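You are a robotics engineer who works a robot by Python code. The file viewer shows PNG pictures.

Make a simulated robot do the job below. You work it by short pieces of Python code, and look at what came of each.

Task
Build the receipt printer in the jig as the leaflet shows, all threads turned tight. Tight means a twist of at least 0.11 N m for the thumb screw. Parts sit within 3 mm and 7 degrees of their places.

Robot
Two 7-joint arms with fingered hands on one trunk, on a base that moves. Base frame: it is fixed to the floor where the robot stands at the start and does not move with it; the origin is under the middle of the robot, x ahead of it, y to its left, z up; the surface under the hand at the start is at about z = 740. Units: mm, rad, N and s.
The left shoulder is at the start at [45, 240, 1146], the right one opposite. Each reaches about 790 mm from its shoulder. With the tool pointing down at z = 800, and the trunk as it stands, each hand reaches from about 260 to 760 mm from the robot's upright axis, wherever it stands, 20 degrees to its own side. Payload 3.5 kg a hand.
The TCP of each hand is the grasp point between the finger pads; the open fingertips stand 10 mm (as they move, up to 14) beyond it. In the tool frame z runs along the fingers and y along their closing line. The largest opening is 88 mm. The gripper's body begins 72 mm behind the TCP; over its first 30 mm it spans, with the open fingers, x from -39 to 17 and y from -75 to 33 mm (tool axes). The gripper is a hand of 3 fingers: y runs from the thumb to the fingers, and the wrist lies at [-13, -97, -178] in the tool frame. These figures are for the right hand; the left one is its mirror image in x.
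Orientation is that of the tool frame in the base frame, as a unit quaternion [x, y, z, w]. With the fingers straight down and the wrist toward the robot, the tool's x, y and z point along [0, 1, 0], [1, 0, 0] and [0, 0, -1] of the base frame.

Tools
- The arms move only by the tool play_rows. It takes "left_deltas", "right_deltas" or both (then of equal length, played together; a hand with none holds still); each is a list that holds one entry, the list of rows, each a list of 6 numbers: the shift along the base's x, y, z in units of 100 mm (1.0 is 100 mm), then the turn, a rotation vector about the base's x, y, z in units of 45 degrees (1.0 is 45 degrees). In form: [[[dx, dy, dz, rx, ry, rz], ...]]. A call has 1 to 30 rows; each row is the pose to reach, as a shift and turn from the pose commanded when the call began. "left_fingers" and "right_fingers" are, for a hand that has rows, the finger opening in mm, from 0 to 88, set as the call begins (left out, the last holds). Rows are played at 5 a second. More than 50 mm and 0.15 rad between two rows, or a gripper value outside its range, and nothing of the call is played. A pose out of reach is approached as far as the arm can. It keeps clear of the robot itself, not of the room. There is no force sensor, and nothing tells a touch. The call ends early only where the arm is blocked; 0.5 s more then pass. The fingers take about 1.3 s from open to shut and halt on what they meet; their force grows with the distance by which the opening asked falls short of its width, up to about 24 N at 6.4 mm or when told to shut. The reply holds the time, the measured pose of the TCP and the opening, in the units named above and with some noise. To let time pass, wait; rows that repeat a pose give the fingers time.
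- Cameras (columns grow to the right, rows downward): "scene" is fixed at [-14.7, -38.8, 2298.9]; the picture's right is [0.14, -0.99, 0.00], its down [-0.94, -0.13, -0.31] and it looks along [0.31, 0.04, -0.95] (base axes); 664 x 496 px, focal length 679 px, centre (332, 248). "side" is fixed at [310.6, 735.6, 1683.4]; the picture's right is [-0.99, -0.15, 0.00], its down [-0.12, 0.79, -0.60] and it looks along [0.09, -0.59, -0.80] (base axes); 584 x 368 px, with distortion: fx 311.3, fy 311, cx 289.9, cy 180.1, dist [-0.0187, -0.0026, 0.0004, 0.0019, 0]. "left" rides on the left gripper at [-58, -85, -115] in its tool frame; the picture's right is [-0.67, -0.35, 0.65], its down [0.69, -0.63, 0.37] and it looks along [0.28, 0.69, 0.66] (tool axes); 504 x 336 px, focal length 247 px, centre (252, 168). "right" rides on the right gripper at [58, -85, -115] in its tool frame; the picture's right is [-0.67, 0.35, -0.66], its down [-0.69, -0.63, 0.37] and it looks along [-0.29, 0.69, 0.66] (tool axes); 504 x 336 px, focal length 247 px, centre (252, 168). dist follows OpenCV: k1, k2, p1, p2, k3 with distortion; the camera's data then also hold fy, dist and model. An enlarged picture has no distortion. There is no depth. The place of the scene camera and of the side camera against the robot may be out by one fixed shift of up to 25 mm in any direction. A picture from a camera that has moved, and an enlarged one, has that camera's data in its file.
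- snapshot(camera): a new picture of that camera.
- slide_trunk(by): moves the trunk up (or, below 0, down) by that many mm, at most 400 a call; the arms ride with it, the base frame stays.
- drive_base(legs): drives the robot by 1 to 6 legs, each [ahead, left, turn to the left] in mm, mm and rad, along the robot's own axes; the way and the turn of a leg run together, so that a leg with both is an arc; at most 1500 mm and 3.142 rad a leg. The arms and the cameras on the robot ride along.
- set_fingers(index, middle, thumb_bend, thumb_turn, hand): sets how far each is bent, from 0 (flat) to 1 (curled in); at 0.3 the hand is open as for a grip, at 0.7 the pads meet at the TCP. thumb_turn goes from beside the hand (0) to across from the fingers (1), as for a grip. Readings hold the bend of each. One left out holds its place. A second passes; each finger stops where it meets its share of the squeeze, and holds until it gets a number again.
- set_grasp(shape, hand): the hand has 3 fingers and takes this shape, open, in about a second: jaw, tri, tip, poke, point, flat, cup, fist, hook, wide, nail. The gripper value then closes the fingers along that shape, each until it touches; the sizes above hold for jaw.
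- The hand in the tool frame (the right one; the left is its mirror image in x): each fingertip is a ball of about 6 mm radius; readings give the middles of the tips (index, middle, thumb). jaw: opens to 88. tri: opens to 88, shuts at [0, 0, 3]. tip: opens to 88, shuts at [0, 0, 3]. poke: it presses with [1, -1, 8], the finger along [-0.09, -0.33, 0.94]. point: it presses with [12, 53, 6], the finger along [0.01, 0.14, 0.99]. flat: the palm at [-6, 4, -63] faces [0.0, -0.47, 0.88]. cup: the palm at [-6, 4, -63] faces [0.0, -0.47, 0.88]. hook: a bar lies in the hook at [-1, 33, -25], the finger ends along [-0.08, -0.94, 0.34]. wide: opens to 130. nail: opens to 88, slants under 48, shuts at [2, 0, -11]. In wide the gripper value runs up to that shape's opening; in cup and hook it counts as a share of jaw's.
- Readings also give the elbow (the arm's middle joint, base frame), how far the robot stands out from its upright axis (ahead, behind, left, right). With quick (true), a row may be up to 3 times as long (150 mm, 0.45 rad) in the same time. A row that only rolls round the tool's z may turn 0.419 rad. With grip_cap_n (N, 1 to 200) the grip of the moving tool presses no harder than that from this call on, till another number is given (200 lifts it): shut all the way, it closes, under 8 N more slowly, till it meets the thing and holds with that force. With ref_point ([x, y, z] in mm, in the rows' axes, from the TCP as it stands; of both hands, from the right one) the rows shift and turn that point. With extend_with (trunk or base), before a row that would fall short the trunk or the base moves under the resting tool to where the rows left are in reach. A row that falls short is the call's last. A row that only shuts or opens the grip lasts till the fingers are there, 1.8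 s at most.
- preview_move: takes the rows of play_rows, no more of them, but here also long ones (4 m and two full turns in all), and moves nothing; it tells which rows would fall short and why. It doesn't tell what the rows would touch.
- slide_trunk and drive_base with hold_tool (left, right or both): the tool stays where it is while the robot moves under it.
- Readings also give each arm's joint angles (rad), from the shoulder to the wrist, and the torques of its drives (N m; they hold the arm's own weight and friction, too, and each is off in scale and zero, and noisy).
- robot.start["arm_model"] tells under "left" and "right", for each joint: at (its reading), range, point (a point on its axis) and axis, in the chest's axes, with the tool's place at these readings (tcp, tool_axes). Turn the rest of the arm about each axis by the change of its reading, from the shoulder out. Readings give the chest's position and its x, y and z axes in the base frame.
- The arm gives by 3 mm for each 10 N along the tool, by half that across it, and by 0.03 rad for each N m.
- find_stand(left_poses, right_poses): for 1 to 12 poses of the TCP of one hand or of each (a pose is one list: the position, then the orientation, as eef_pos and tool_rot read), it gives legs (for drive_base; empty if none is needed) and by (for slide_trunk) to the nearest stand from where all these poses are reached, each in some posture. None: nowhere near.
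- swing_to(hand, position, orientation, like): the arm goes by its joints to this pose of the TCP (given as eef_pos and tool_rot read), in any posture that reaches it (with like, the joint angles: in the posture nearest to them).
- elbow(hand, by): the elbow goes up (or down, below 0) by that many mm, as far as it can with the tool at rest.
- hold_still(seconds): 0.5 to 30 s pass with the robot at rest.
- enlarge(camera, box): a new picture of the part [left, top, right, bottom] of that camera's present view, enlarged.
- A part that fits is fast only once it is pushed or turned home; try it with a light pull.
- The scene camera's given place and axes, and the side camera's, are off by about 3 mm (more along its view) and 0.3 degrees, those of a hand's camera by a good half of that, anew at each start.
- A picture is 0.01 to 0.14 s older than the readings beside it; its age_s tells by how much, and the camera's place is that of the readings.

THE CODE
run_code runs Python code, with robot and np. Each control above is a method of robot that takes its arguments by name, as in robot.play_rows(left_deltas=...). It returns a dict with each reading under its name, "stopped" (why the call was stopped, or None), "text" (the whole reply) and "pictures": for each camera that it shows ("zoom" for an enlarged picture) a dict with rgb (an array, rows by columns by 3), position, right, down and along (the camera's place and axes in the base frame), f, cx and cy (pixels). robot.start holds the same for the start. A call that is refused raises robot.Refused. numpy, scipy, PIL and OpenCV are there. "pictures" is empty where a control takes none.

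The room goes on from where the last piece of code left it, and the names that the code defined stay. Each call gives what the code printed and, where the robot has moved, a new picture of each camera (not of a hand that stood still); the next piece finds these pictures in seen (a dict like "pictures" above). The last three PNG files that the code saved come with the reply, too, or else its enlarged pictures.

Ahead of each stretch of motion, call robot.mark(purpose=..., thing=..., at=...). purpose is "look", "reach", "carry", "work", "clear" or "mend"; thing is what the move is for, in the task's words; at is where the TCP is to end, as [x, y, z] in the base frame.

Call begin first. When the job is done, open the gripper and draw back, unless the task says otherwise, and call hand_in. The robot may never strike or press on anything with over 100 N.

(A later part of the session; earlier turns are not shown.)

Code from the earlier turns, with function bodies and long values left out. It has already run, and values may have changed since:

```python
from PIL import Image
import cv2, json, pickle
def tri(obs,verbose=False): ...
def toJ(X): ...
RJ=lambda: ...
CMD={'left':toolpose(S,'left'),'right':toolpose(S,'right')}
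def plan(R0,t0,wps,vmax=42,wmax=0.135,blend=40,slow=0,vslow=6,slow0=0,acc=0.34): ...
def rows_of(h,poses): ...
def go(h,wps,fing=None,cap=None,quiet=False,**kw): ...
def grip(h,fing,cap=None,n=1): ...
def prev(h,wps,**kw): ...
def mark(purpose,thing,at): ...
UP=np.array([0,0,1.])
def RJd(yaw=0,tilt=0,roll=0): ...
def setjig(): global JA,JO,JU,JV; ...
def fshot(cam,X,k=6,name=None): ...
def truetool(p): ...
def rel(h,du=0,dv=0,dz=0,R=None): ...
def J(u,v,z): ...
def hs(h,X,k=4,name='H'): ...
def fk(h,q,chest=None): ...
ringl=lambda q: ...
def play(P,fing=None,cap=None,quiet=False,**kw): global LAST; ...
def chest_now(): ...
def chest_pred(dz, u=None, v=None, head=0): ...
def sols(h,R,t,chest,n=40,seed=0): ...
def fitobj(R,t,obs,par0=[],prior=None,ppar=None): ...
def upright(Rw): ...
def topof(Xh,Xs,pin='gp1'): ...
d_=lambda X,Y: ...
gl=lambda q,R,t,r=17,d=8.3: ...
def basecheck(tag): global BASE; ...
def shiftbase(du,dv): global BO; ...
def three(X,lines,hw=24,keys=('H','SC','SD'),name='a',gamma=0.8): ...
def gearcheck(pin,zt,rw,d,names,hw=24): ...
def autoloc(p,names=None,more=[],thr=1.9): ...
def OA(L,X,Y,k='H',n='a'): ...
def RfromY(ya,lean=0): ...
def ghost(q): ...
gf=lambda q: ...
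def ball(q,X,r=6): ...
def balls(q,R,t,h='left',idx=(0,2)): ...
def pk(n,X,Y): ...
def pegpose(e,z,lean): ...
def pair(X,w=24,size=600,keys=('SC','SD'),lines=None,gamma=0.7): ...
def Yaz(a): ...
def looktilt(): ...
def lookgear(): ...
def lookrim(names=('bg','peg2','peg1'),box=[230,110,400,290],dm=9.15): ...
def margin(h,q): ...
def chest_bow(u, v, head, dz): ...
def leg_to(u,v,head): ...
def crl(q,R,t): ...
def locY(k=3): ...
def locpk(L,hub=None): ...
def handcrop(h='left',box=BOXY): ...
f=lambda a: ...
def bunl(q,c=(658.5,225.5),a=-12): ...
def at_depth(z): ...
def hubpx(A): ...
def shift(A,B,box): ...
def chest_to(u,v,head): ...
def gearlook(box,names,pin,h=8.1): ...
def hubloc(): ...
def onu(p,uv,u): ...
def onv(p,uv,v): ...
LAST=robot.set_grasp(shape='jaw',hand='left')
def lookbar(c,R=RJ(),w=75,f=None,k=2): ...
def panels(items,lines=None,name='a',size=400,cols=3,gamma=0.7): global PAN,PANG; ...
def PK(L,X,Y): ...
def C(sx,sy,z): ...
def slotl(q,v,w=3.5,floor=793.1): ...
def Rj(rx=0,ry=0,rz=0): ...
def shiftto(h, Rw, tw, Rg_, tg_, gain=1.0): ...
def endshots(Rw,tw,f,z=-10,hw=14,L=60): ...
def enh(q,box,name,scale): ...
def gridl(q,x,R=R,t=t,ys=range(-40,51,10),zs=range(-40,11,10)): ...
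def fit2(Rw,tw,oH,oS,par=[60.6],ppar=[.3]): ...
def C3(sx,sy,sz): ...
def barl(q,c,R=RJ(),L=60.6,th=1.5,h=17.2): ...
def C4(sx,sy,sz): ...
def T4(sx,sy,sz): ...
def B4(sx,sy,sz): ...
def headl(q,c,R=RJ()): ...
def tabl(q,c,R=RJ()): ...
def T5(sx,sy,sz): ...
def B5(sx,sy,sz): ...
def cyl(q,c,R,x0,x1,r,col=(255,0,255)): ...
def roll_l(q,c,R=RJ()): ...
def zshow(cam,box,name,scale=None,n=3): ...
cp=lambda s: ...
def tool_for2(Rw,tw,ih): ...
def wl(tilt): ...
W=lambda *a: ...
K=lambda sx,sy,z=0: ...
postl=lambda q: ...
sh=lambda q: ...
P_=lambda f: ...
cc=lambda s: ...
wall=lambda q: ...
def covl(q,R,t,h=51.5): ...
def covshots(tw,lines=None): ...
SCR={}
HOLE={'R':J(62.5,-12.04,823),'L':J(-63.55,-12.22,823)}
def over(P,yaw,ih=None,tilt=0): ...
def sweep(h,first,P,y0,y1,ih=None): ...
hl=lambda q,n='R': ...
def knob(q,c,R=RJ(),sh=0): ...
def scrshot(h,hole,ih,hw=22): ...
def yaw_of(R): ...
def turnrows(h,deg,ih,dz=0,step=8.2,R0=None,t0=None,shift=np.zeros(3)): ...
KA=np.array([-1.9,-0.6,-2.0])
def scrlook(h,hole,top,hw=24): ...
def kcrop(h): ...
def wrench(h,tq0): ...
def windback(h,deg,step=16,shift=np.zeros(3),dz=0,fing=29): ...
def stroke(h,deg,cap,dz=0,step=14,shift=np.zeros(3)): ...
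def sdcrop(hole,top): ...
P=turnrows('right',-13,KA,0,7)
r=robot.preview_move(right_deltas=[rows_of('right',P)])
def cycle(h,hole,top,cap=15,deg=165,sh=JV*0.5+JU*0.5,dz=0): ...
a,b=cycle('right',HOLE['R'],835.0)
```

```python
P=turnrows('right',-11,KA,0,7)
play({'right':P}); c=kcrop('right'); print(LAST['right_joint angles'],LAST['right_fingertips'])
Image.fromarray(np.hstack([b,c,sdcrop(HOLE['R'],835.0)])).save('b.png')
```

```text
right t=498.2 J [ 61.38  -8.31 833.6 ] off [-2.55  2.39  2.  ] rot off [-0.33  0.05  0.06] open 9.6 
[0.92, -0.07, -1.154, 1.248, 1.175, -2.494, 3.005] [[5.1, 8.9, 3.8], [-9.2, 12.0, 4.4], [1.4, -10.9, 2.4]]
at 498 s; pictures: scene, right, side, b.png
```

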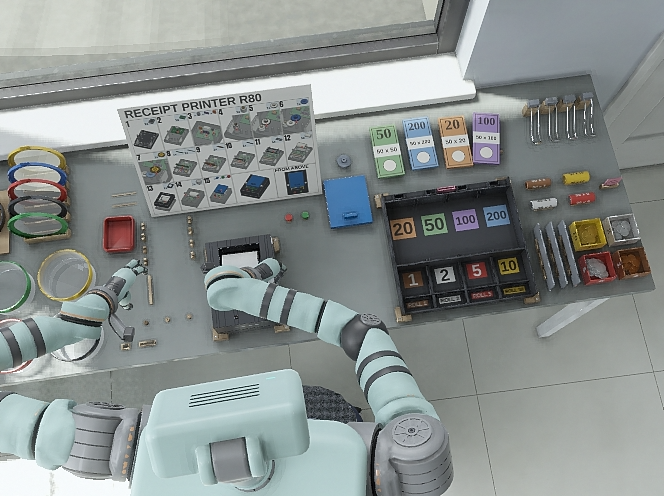

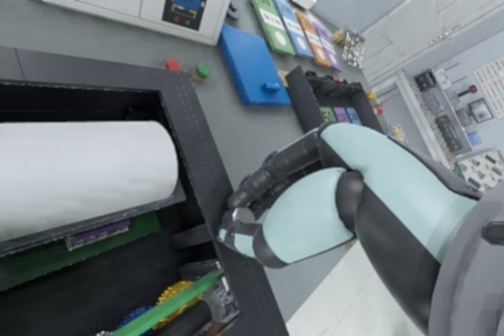

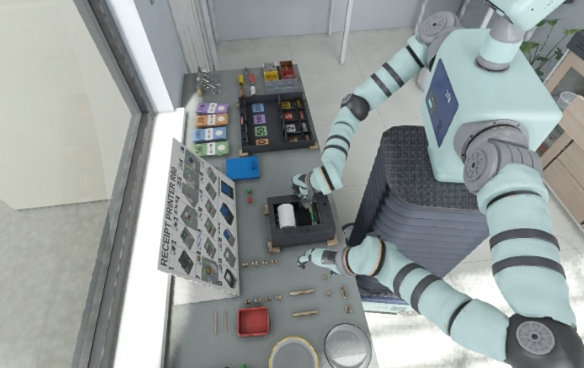

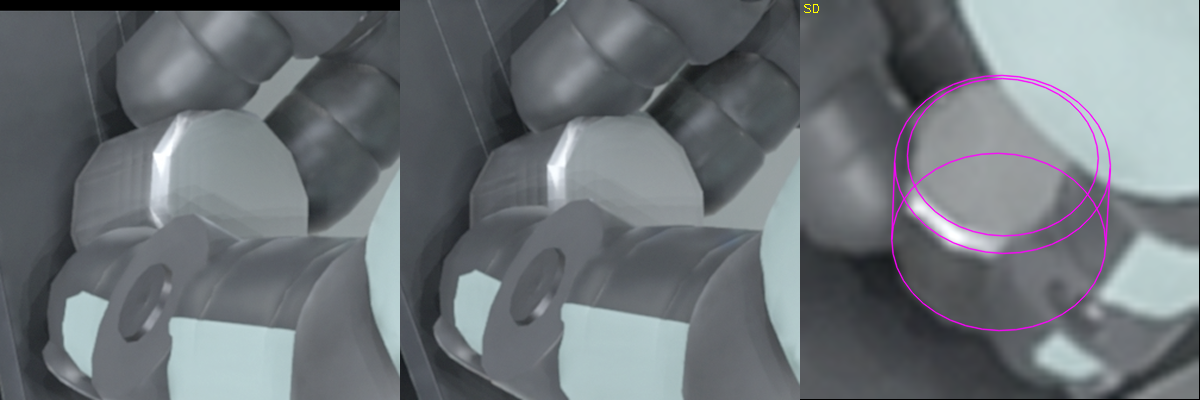

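```python
windback('right',176,shift=JV*0.5+JU*0.5)
a,b=stroke('right',-165,16,shift=-JU*0.5-JV*0.5)
Image.fromarray(np.hstack([a,b,sdcrop(HOLE['R'],834.7)])).save('b.png'); print(yaw_of(CMD['right'][0]),LAST['right_joint torques'])
```

```text
right t=502.9 J [ 60.77 -13.87 831.6 ] off [-4.5   0.13 -0.  ] rot off [-0.01 -0.17 -0.05] open 29.9 
right t=504.6 J [ 60.9  -14.12 831.4 ] off [-4.37 -0.12 -0.2 ] rot off [-0.01 -0.17 -0.05] open 9.8 
right t=507.5 J [ 61.87 -10.55 833.5 ] off [-1.72  0.28  1.9 ] rot off [-0.34 -0.09  0.24] open 8.1 
[[5.1, 8.4, 3.5], [-9.8, 8.8, 4.5], [1.9, -13.5, 2.0]]
-47.00368691343817 [10.13, -1.46, 6.97, 4.29, 0.56, -0.04, -0.11]
at 508 s; pictures: scene, right, side, b.png
```

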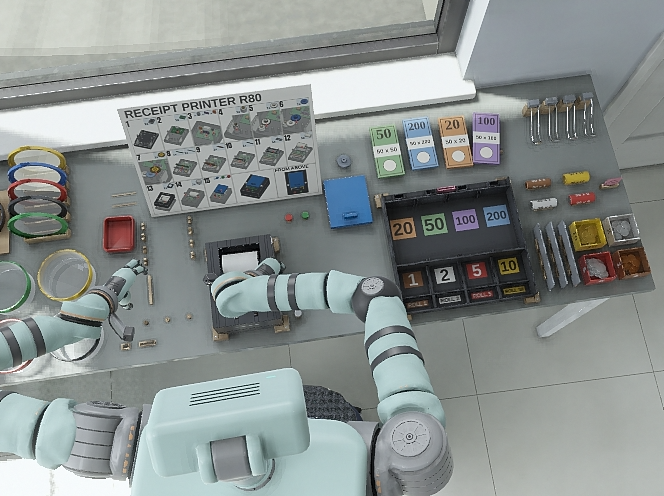

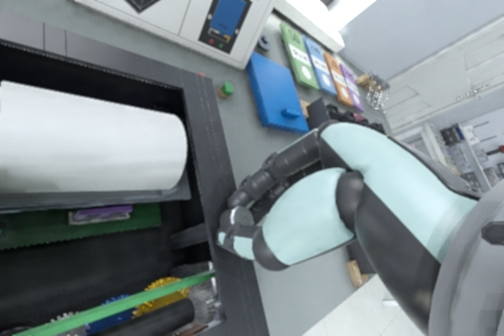

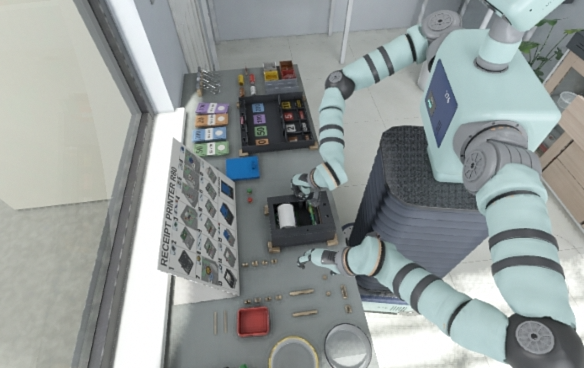

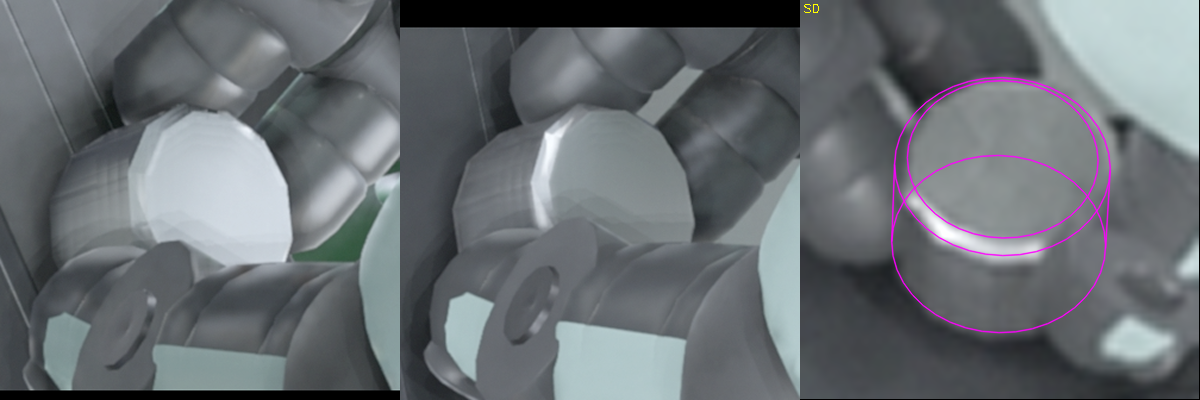

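```python
P=turnrows('right',-11,KA,0,7)
play({'right':P}); c=kcrop('right'); print(LAST['right_fingertips'])
Image.fromarray(np.hstack([b,c,sdcrop(HOLE['R'],834.5)])).save('b.png')
```

```text
right t=508.5 J [ 63.55  -8.75 832.3 ] off [-0.39  1.95  0.7 ] rot off [-0.2  -0.04  0.42] open 8.7 
[[4.1, 8.1, 2.4], [-8.7, 8.7, 3.7], [-0.6, -12.9, 2.5]]
at 508 s; pictures: scene, right, side, b.png
```

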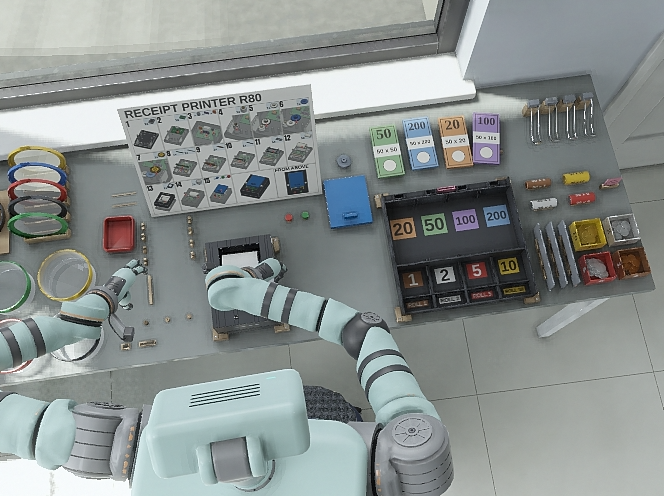

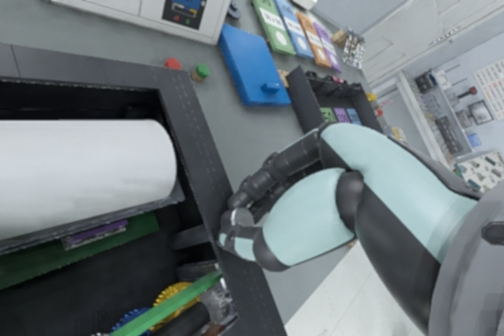

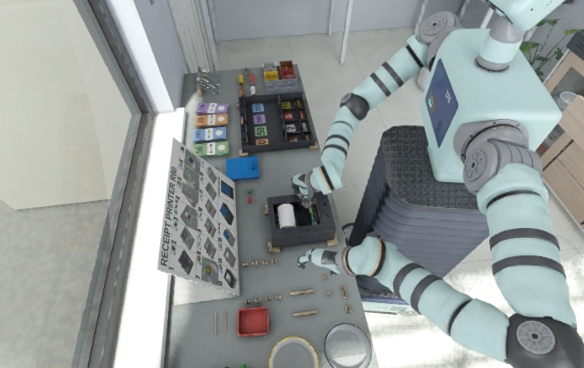

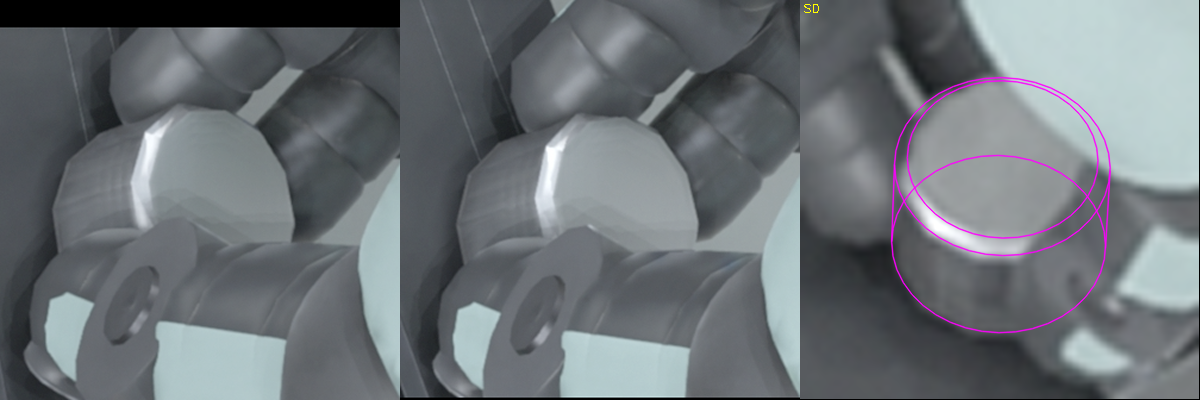

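```python
a_prev=a
windback('right',176,shift=JV*0.5+JU*1.2)
a,b=stroke('right',-165,18,step=12,shift=-JU*1.0-JV*0.5)
Image.fromarray(np.hstack([a_prev,a,b,sdcrop(HOLE['R'],834.5)])).save('b.png'); print(yaw_of(CMD['right'][0]),LAST['right_joint torques'])
```

```text
right t=512.7 J [ 64.09 -12.88 833.  ] off [-1.88  1.12  1.4 ] rot off [-0.01 -0.17  0.42] open 31.2 
right t=514.4 J [ 64.33 -13.47 831.3 ] off [-1.64  0.53 -0.3 ] rot off [-0.01 -0.17  0.31] open 11.0 
right t=517.8 J [ 61.75  -9.88 832.3 ] off [-2.04  0.95  0.7 ] rot off [-0.28  0.16  0.39] open 9.8 
[[6.0, 8.7, 3.1], [-9.5, 11.5, 4.1], [-1.7, -12.2, 2.3]]
-47.00368691343817 [10.31, -0.32, 5.63, 2.8, 0.61, -0.35, -0.1]
at 518 s; pictures: scene, right, side, b.png
```

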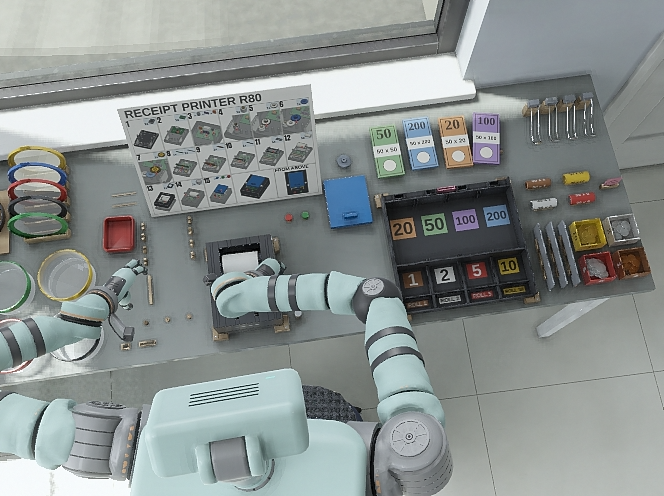

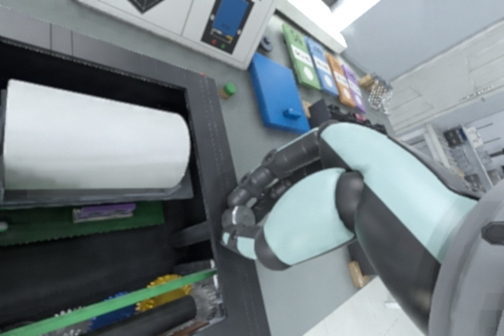

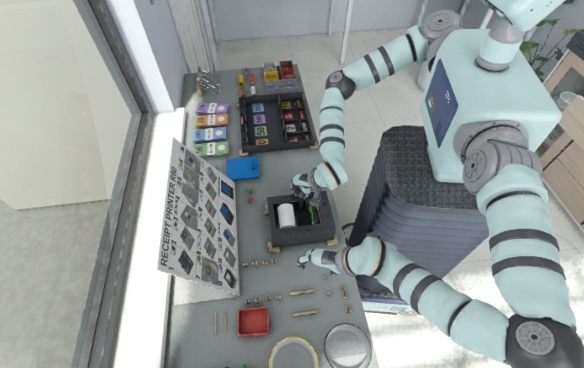

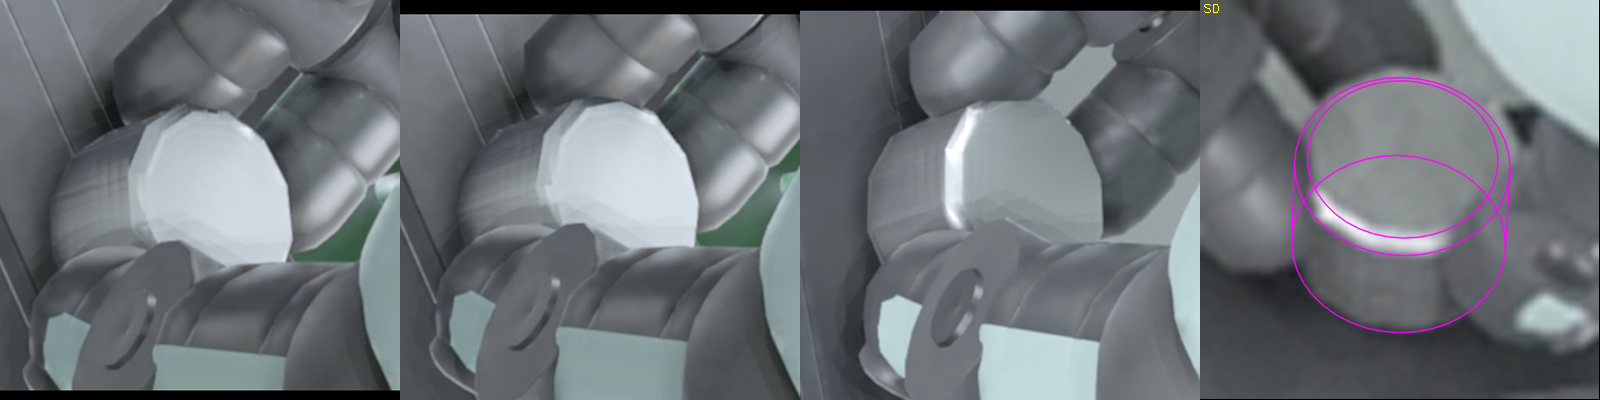

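```python
s0=sdcrop(HOLE['R'],834.5)
P=turnrows('right',-11,KA,0,7)
play({'right':P}); c=kcrop('right'); print(LAST['right_fingertips'],LAST['right_joint torques'])
Image.fromarray(np.hstack([b,c,s0,sdcrop(HOLE['R'],834.5)])).save('b.png')
```

```text
right t=518.8 J [ 62.41  -9.77 831.5 ] off [-1.73  0.93 -0.1 ] rot off [-0.2  -0.04  0.17] open 10.4 
[[6.0, 8.7, 3.1], [-7.7, 11.7, 4.1], [-1.7, -12.2, 2.3]] [7.83, -1.37, 3.43, 3.34, 0.34, -0.28, -0.09]
at 519 s; pictures: scene, right, side, b.png
```

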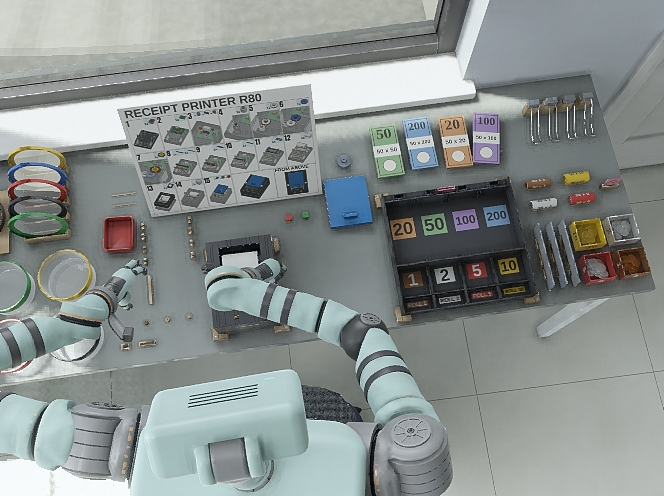

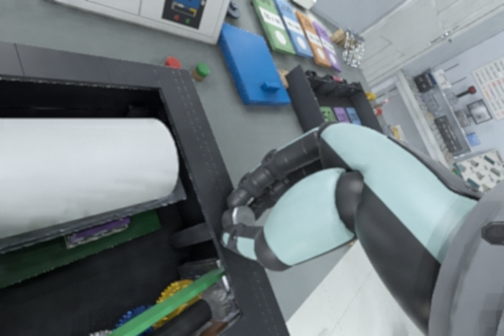

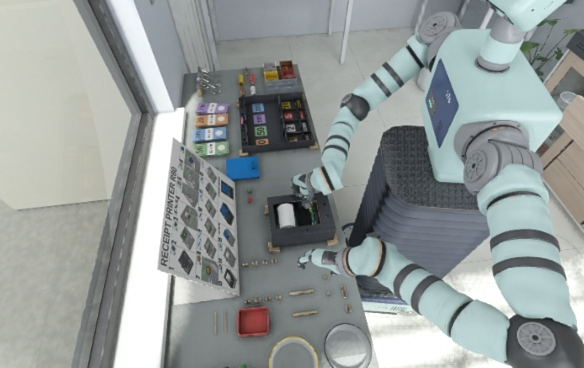

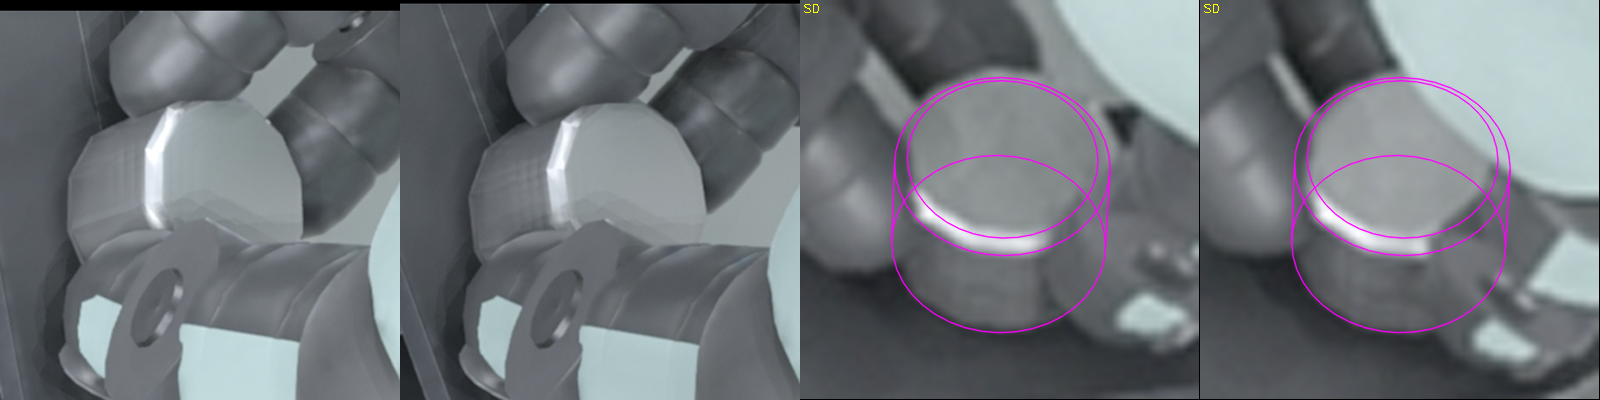

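```python
def tq(h,n=12):
    T=[]
    for i in range(n):
        r=robot.snapshot(camera='side')
        if h+'_joint torques' not in r: print('no torques in snapshot',list(r.keys())[:20]); return None
        T.append(r[h+'_joint torques'])
    T=np.array(T); return T.mean(0),T.std(0)
A=tq('right'); print(A)
R_,t_,ax,pt=fk('right',LAST['right_joint angles']); print((pt-t_).round(0),ax.round(2))
```

```text
no torques in snapshot ['stopped', 'text', 'taken', 'pictures']
None
[[-366. -253.  392.]
 [-345. -317.  398.]
 [-282. -297.  336.]
 [-139. -223.  197.]
 [-106. -136.  177.]
 [ -78.   57.  179.]
 [ -54.   34.  134.]] [[ 0.08 -0.95  0.3 ]
 [-0.63 -0.28 -0.72]
 [ 0.69  0.22 -0.69]
 [ 0.72 -0.11  0.69]
 [ 0.15  0.99  0.01]
 [ 0.85  0.38 -0.35]
 [ 0.44 -0.41 -0.8 ]]
at 519 s; pictures: none, as the robot has not moved
```

```python
windback('right',118,shift=JV*0.3+JU*0.6)
print('open',LAST['right_joint torques'])
grip('right',0,cap=200,n=1); a=kcrop('right'); T0=np.array(LAST['right_joint torques']); print('shut',T0,LAST['right_fingertips'])
play({'right':turnrows('right',-45,KA,0,8)}); b=kcrop('right'); T1=np.array(LAST['right_joint torques']); print('turned',T1,LAST['right_fingertips'])
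s0=sdcrop(HOLE['R'],834.5)
grip('right',29,n=1); c=kcrop('right'); T2=np.array(LAST['right_joint torques']); print('released',T2)
R_,t_,ax,pt=fk('right',LAST['right_joint angles']); Jf=np.hstack([np.cross(ax,t_-pt)/1000,ax]); w=1/np.array([.4,.4,.25,.25,.08,.05,.03])
print(ax[6].round(2),np.linalg.lstsq(np.vstack([Jf*w[:,None],np.diag([1/5,1/5,1/5,1/.08,1/.08,1/1.])]),np.r_[(T1-T2)*w,np.zeros(6)],rcond=None)[0].round(3))
Image.fromarray(np.hstack([a,b,c,s0])).save('b.png')
```

```text
right t=522.3 J [ 61.11 -12.72 831.8 ] off [-2.67  0.88  0.2 ] rot off [ 0.18 -0.3   0.3 ] open 30.8 
open [12.17, 1.95, 6.36, 0.79, -0.15, 0.04, -0.07]
right t=523.8 J [ 61.52 -13.47 832.3 ] off [-2.27  0.13  0.7 ] rot off [ 0.12 -0.15  0.18] open 8.4 
shut [12.9   2.17  8.71  0.25 -0.59  0.09 -0.04] [[7.2, 6.5, 3.3], [-9.8, 9.2, 3.2], [0.2, -12.8, 3.5]]
right t=525.8 J [ 58.39 -13.79 832.9 ] off [-4.88 -1.59  1.3 ] rot off [0.15 0.33 0.09] open 4.5 
turned [11.33  5.18  5.41 -1.36 -0.88 -1.63 -0.27] [[6.5, -0.6, -0.4], [-8.5, 13.3, 5.0], [1.2, -7.4, 0.9]]
right t=527.3 J [ 61.24 -12.65 832.6 ] off [-2.04 -0.45  1.  ] rot off [ 0.06 -0.24  0.09] open 29.4 
released [11.04  1.15  7.01  2.66 -0.43 -0.13 -0.09]
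[ 0.52  0.3  -0.8 ] [ 6.61 -4.28 -4.91 -0.07 -0.04 -0.09]
at 527 s; pictures: scene, right, side, b.png
```

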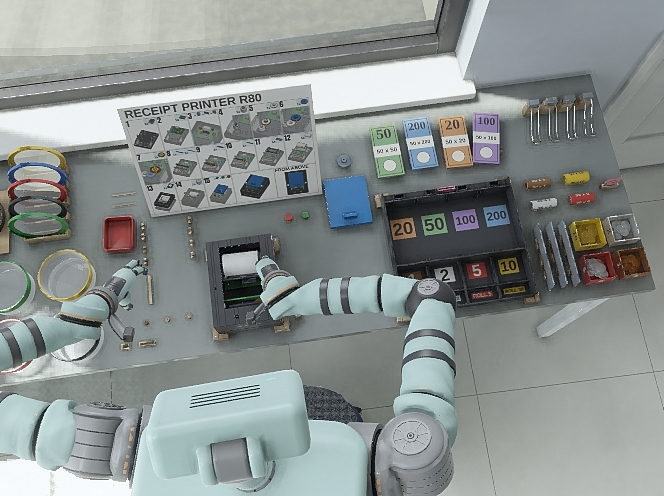

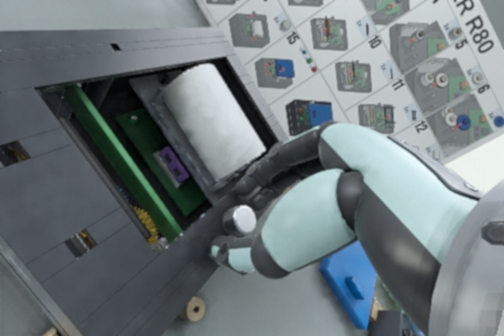

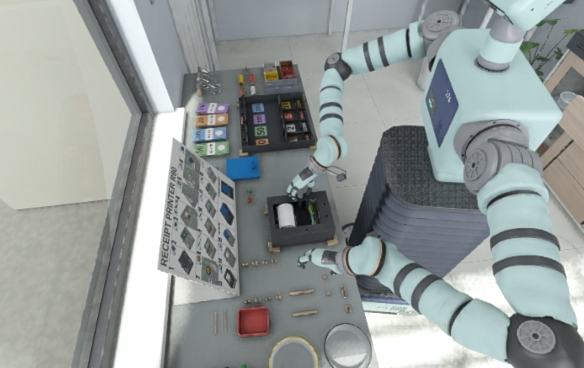

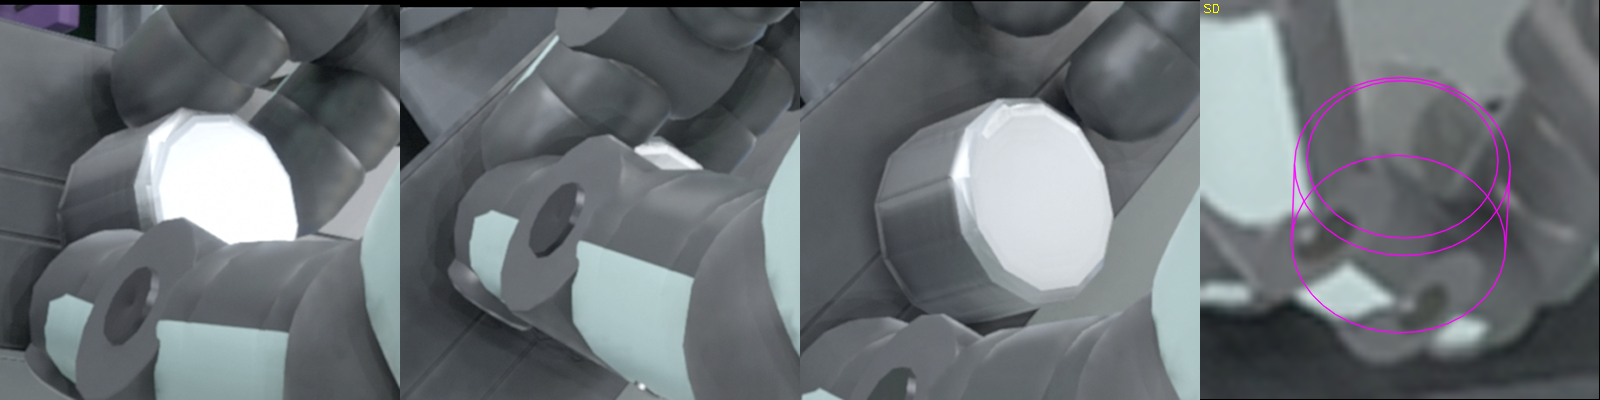

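```python
XL=J(268,183,758)
fshot('scene',XL,6,name='SC'); fshot('side',XL,6,name='SD'); hs('right',XL,3,'HR')
panels([('SC',XL,85),('SD',XL,85),('HR',XL,85),('d_lid',XL,85)],size=600,cols=2,gamma=0.7)
```

```text
at 527 s; pictures: a.png
```

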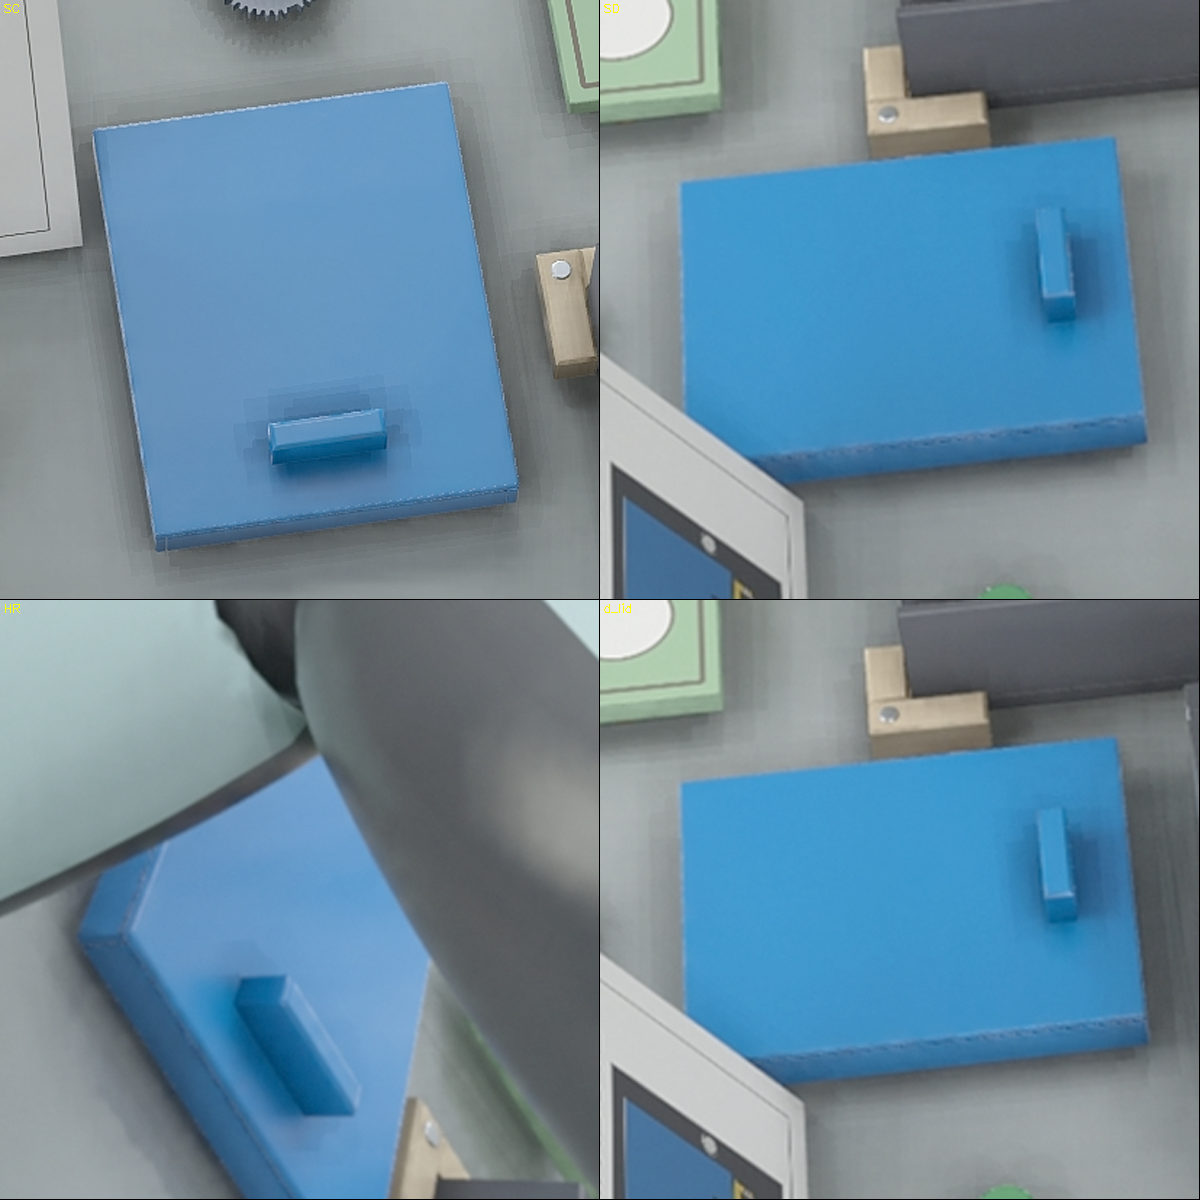

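```python
Lb=lambda sx,sy,sz=0:(lambda p:(sx*p[0],sy*p[1],-sz*p[2]))
Hb=lambda sx,sy,sz=1:(lambda p:(sx*p[3],p[4]+sy*p[5],sz*p[6]))
obs=[PK(Lb(-1,1),93,130),PK(Lb(1,1),447,82),PK(Lb(-1,-1),153,536),PK(Lb(1,-1),517,486),PK(Lb(-1,-1,1),156,551),PK(Lb(1,-1,1),517,502),
PK(Hb(-1,1),268,423),PK(Hb(1,1),383,408),PK(Hb(-1,-1,0),274,464),PK(Hb(1,-1,0),387,448),
PK(Lb(1,1),681,183),PK(Lb(1,-1),1115,138),PK(Lb(-1,-1),1143,412),PK(Lb(-1,-1,1),1146,442),PK(Hb(1,1),1035,209),PK(Hb(1,-1),1063,206),PK(Hb(-1,1),1043,296),PK(Hb(-1,-1),1074,293),PK(Hb(-1,1,0),1045,322),PK(Hb(-1,-1,0),1075,319)]
Rlid,tlid=fitobj(RJ(),XL,obs,[50,60,15,16,-43,4,11],prior=[9,9,9,.003,.003,.05],ppar=[9]*7)
zshow('scene',[272,160,318,200],'a',scale=1.3); zshow('scene',[232,168,275,205],'b',scale=1.3)
```

```text
res/sigma [-0.  -0.7  0.3  0.2  3.7 -1.6  1.8 -1.   0.1 -0.3 -1.5 -0.5  1.2 -0.8 -0.7 -1.3 -1.7  0.3 -2.   1.   0.3 -1.2 -0.  -2.3  0.7  0.6  1.7  0.1  0.2  0.5  1.   0.4 -0.3
  0.3 -2.4  0.1  2.2  1.8  1.   1.6] par [ 50.9   61.73  13.18  15.88 -41.76   4.01  11.85]
J [268.81 180.54 759.1 ] rot [-0.02  0.27  0.06]
at 527 s; pictures: a.png, b.png
```

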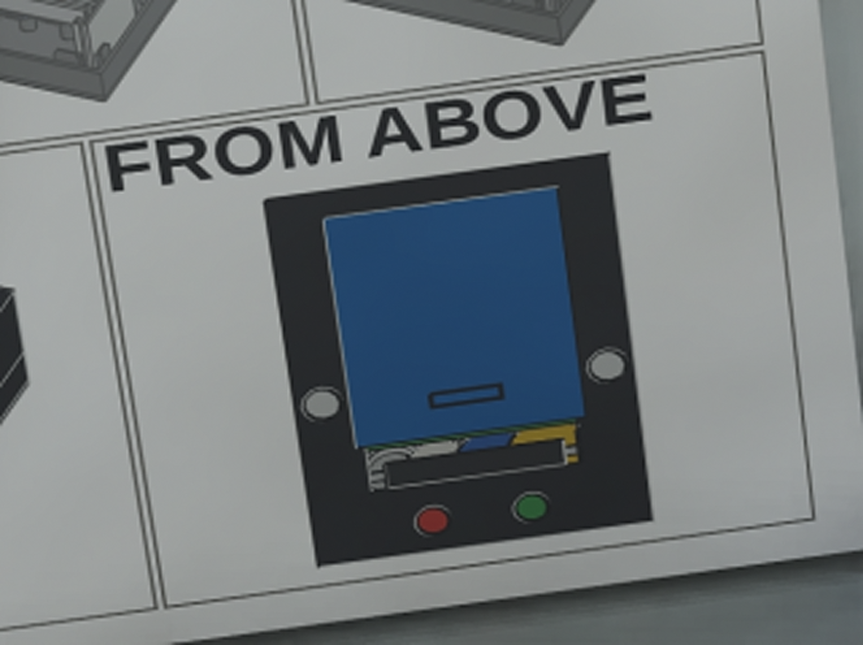

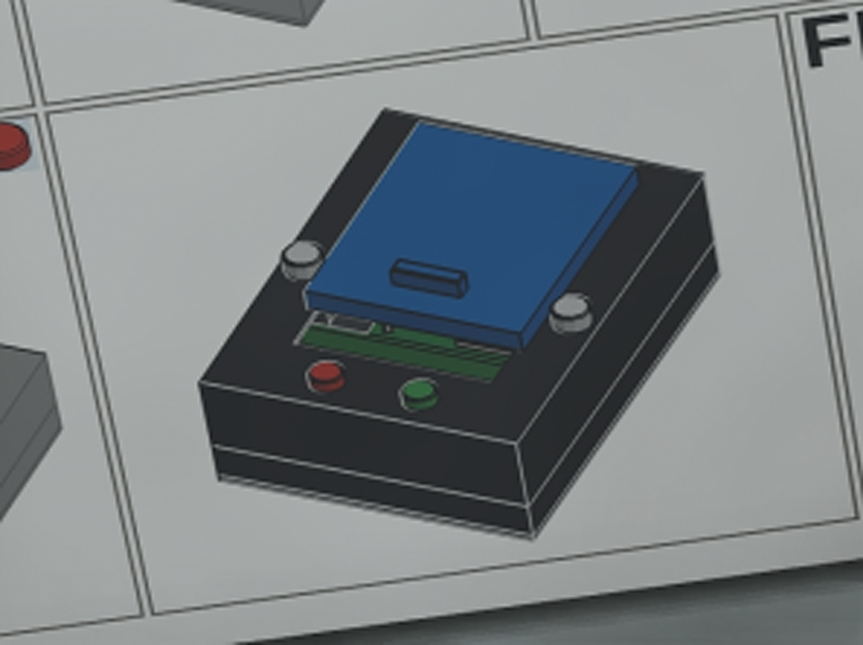

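```python
Hm=cv2.getPerspectiveTransform(np.float32([(263,200),(609,152),(316,567),(652,519)]),np.float32([(-75,100),(75,100),(-75,-100),(75,-100)]))
print(cv2.perspectiveTransform(np.float32([[(323,218),(558,185),(355,448),(584,416),(322,403),(606,365),(432,520),(531,507),(466,395)]]),Hm)[0].round(1))
Rlid=RJ(); tlid=J(268.8,180.5,759.1); HND=tlid+RJ()@[0,-41.8,11.9]
c=toJ(CMD['right'][1]); Rc=CMD['right'][0]
wr=[(J(c[0],c[1],880),Rc,20),(HND+UP*90-JV*10,RJd(0,-3),40),(HND+UP*13,RJd(0,-3))]
tg=SCR['B']+JU*2.8+UP*12.5
wl_=[(J(0,-90,900),RJd(-10,-2),50),(tg+UP*95,RJd(0),35),(tg,RJd(0))]
r1=prev('right',wr,slow=10,vslow=8); r2=prev('left',wl_,slow=10,vslow=8)
PR_=plan(*CMD['right'],wr,slow0=6,slow=10,vslow=8); PL_=plan(*CMD['left'],wl_,slow=10,vslow=8); print(len(PR_),len(PL_))
if 'every row' in r1['text'] and 'every row' in r2['text']:
    mark('clear','thumb screw',PR_[2][0]); play({'right':PR_[:3]},quiet=True)
    mark('reach','thumb screw',tg)
    play({'right':PR_[3:],'left':[(CMD['left'][1],CMD['left'][0])]*1+PL_},{'left':27,'right':18})
    hs('left',SCR['B'],3,'H'); R,t=truetool('H'); print(toJ(t),LAST['left_fingertips'],R.T@(SCR['B']-t))
    fshot('scene',t,6,name='SC'); fshot('side',t,6,name='SD')
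    panels([(k,SCR['B']+UP*5,30) for k in('H','SC','SD')],lines=lambda q: knob(q,SCR['B'])+balls(q,R,t,'left',(0,1,2)))
```

```text
[[-50.6  86.3]
 [ 51.5  86.5]
 [-50.7 -38.2]
 [ 50.6 -38.4]
 [-62.2 -11.4]
 [ 62.8 -12.5]
 [-21.5 -83.3]
 [ 22.5 -83.9]
 [  0.4 -18.1]]
12 rows: every row is in reach
right fingertips at the last pose, as now bent (base frame): [[599.0, 13.0, 782.0], [603.0, -1.0, 783.0], [560.0, -4.0, 781.0]]
14 rows: left hand would fall short: row 9, 10, 11, 12, 13, 14 (row 9: the arm would meet the other arm; short by 38.0 mm and 0.052 rad; another posture of the arm reaches the last pose; with extend_with the robot looks for a place from which the rows are in reach)
left fingertips at the last pose, as now bent (base frame): [[366.0, 93.0, 773.0], [361.0, 107.0, 773.0], [290.0, 75.0, 775.0]]
13 14
at 527 s; pictures: scene, side
```

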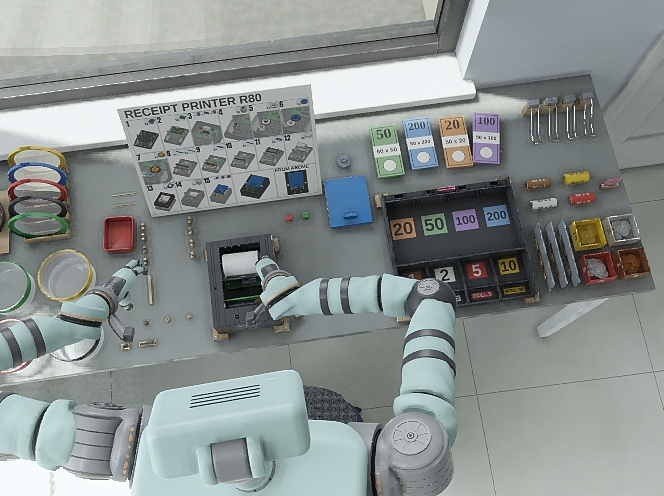

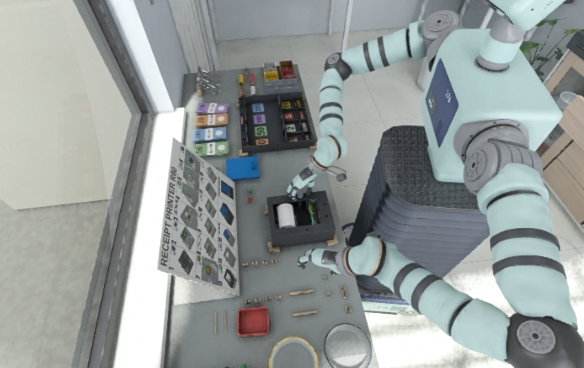

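```python
PLL=[(CMD['left'][1],CMD['left'][0])]*4+PL_; PRR=PR_+[PR_[-1]]*(len(PLL)-len(PR_))
r=robot.preview_move(left_deltas=[rows_of('left',PLL)],right_deltas=[rows_of('right',PRR)]); print(r['text'][:500])
if 'every row' in r['text']:
    mark('clear','thumb screw',PR_[2][0]); play({'right':PR_[:3]},quiet=True)
    mark('reach','thumb screw',tg)
    play({'right':PRR[3:],'left':PLL[3:]},{'left':27,'right':18})
    hs('left',SCR['B'],3,'H'); R,t=truetool('H'); print(toJ(t),LAST['left_fingertips'],R.T@(SCR['B']-t))
    fshot('scene',t,6,name='SC'); fshot('side',t,6,name='SD')
    panels([(k,SCR['B']+UP*5,30) for k in('H','SC','SD')],lines=lambda q: knob(q,SCR['B'])+balls(q,R,t,'left',(0,1,2)))
```

```text
every row is in reach
left fingertips at the last pose, as now bent (base frame): [[366.0, 93.0, 773.0], [361.0, 107.0, 773.0], [290.0, 75.0, 775.0]]
right fingertips at the last pose, as now bent (base frame): [[599.0, 13.0, 782.0], [603.0, -1.0, 783.0], [560.0, -4.0, 781.0]]
right t=532.3 J [267.66 138.56 784.7 ] off [-1.14 -0.14  0.7 ] rot off [-0.23 -0.07 -0.1 ] open 18.4 
left t=532.3 J [114.8  -80.07 777.9 ] off [-0.8  -0.17  0.3 ] rot off [ 0.25  0.05 -0.35] open 26.3 
[114.36 -80.01 777.46] [[-5.5, 19.1, 4.8], [9.1, 19.8, 3.2], [0.6, -19.9, 3.1]] [ 1.55  0.05 12.36]
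at 532 s; pictures: scene, right, left, side, a.png
```

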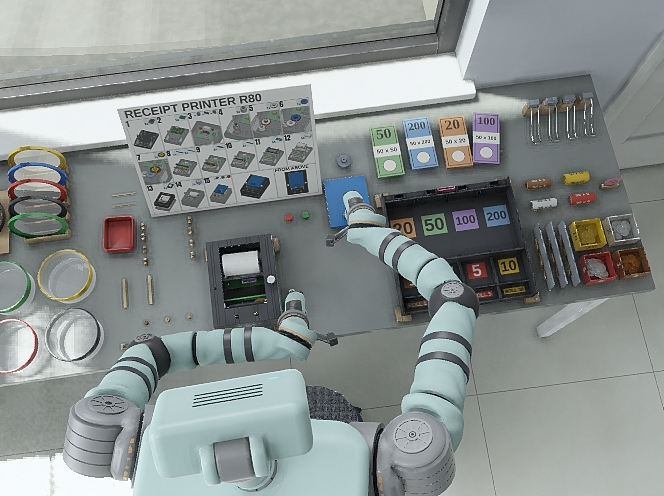

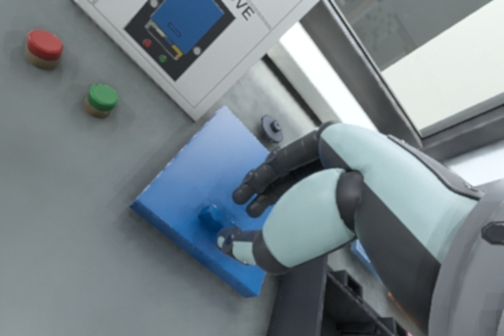

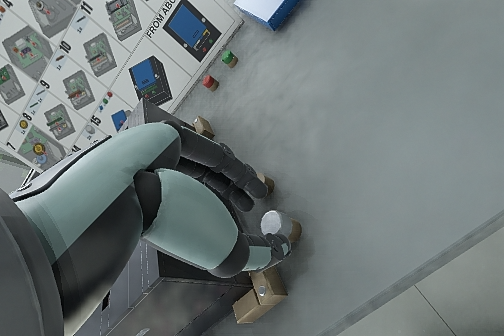

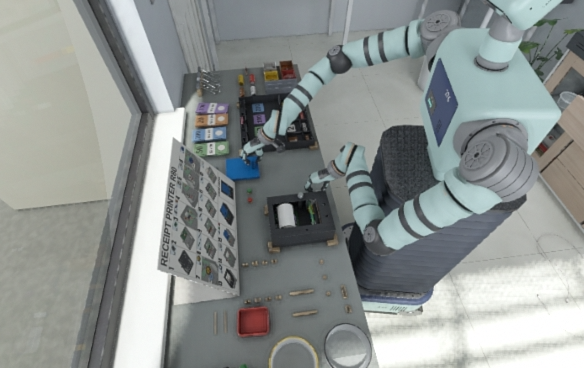

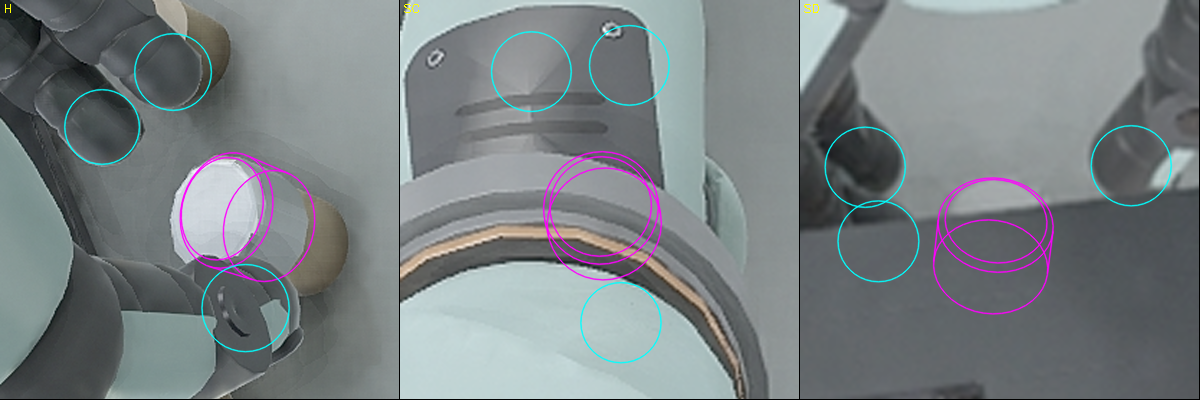

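```python
p=rel('left',-0.2,0.2,-13.8)
mark('reach','thumb screw',p[0])
go('left',[p],slow=20,vslow=5)
hs('left',SCR['B'],3,'H'); R,t=truetool('H'); c=toJ(t); print(c,R.T@(SCR['B']-t))
if 762.3<c[2]<764.9:
    grip('left',0,cap=5,n=1)
hs('left',SCR['B'],4,'H'); R,t=truetool('H'); print(toJ(t),LAST['left_fingertips'],R.T@(SCR['B']-t))
XH=J(-63,-12,823); fshot('scene',XH,6,name='SC'); fshot('side',XH,6,name='SD')
panels([('H',SCR['B']-UP*3,24),('SC',XH,12),('SD',XH,12)],lines=lambda q: knob(q,SCR['B'])+balls(q,R,t,'left',(0,1,2)) if q['cam']=='left' else [],gamma=0.5)
```

```text
left t=533.8 J [113.62 -80.55 762.  ] off [-1.78 -0.85 -1.8 ] rot off [ 0.25  0.05 -0.35] open 26.3 
[114.4  -80.07 761.57] [ 1.6   0.17 -3.53]
[114.4  -80.07 761.57] [[-5.5, 19.1, 4.8], [9.1, 19.8, 3.2], [0.6, -19.9, 3.1]] [ 1.6   0.17 -3.53]
at 534 s; pictures: scene, left, side, a.png
```

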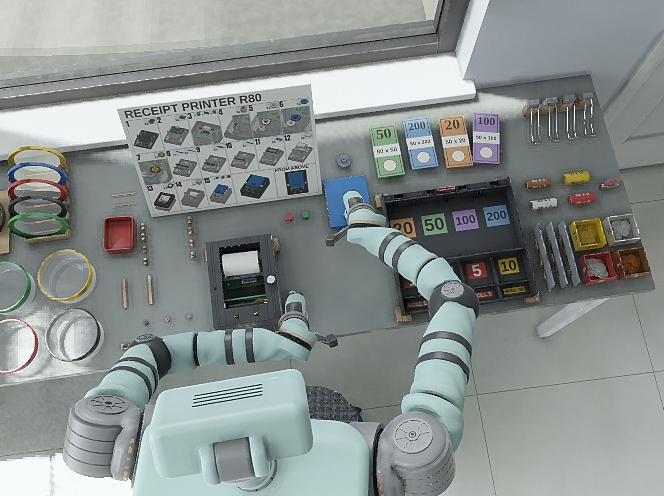

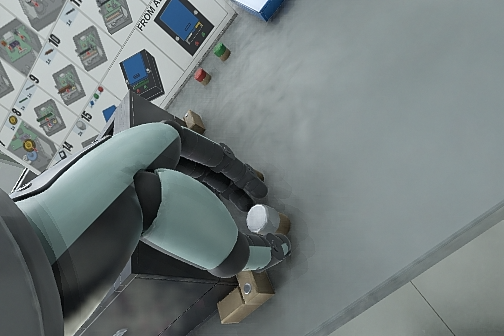

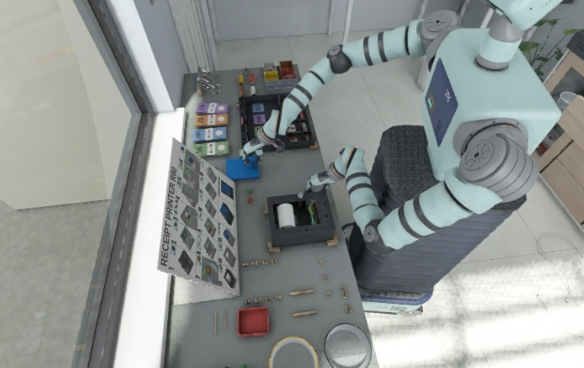

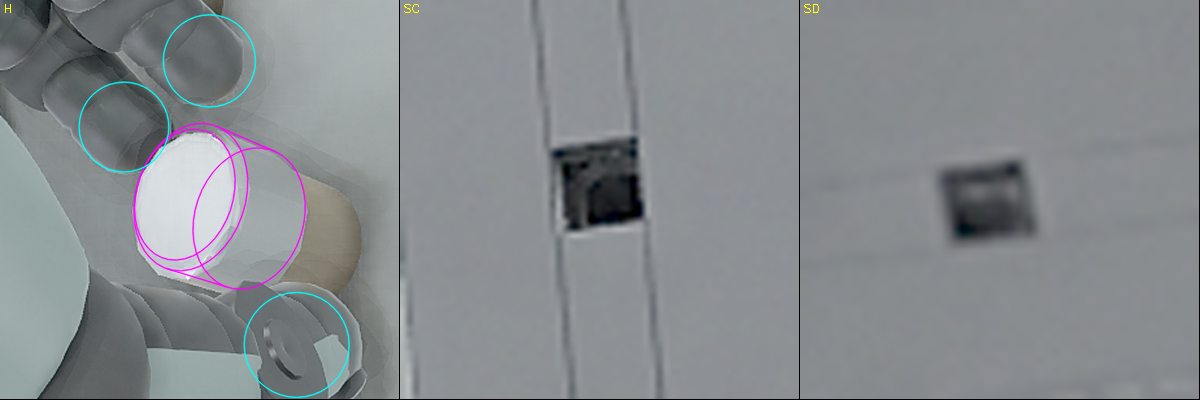

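```python
HOLE['L']=tri([('SC',PK(0,598,185)[2]),('SD',PK(0,988,201)[2])],True); print(toJ(HOLE['L']))
p=rel('left',0,0,1.3); play({'left':[p]},quiet=True)
grip('left',0,cap=5,n=1)
hs('left',SCR['B'],4,'H'); R,t=truetool('H'); print(toJ(t),LAST['left_fingertips'],R.T@(SCR['B']-t))
IHS=(R.T@RJ(),R.T@(SCR['B']-t))
c=toJ(CMD['left'][1])
pH=over(HOLE['L']+UP*34,0)
wps=[(J(c[0],c[1],880),RJd(0),18),(pH[0]+UP*24,pH[1],12),pH]
first=plan(*CMD['left'],wps)[::2]
for y0,y1 in((0,-120),(0,70)): sweep('left',first,HOLE['L']+UP*14,y0,y1)
panels([('H',SCR['B']-UP*3,20)],lines=lambda q: knob(q,SCR['B'])+balls(q,R,t,'left',(0,1,2)),cols=1,gamma=0.6)
```

```text
[342.47 275.65 822.82] res [-0.1  0.2 -0.2 -0.1]
[-63.05 -11.1  822.82]
left t=535.3 J [113.5  -77.81 764.3 ] off [-1.9   1.89 -0.8 ] rot off [ 0.25  0.05 -0.35] open 9.9 
[113.15 -78.18 763.45] [[-4.3, 11.0, 4.0], [9.2, 9.7, 4.1], [0.3, -13.7, 2.6]] [ 0.34 -1.71 -1.66]
0 -120 every row is in reach
left fingertips at the last pose, as now bent (base frame): [[334.0, 266.0, 830.0], [349.0, 264.0, 830.0], [345.0, 289.0, 831.0]]
0 70 every row is in reach
left fingertips at the last pose, as now bent (base frame): [[349.0, 290.0, 830.0], [334.0, 290.0, 830.0], [342.0, 265.0, 831.0]]
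at 535 s; pictures: scene, left, side, a.png
```

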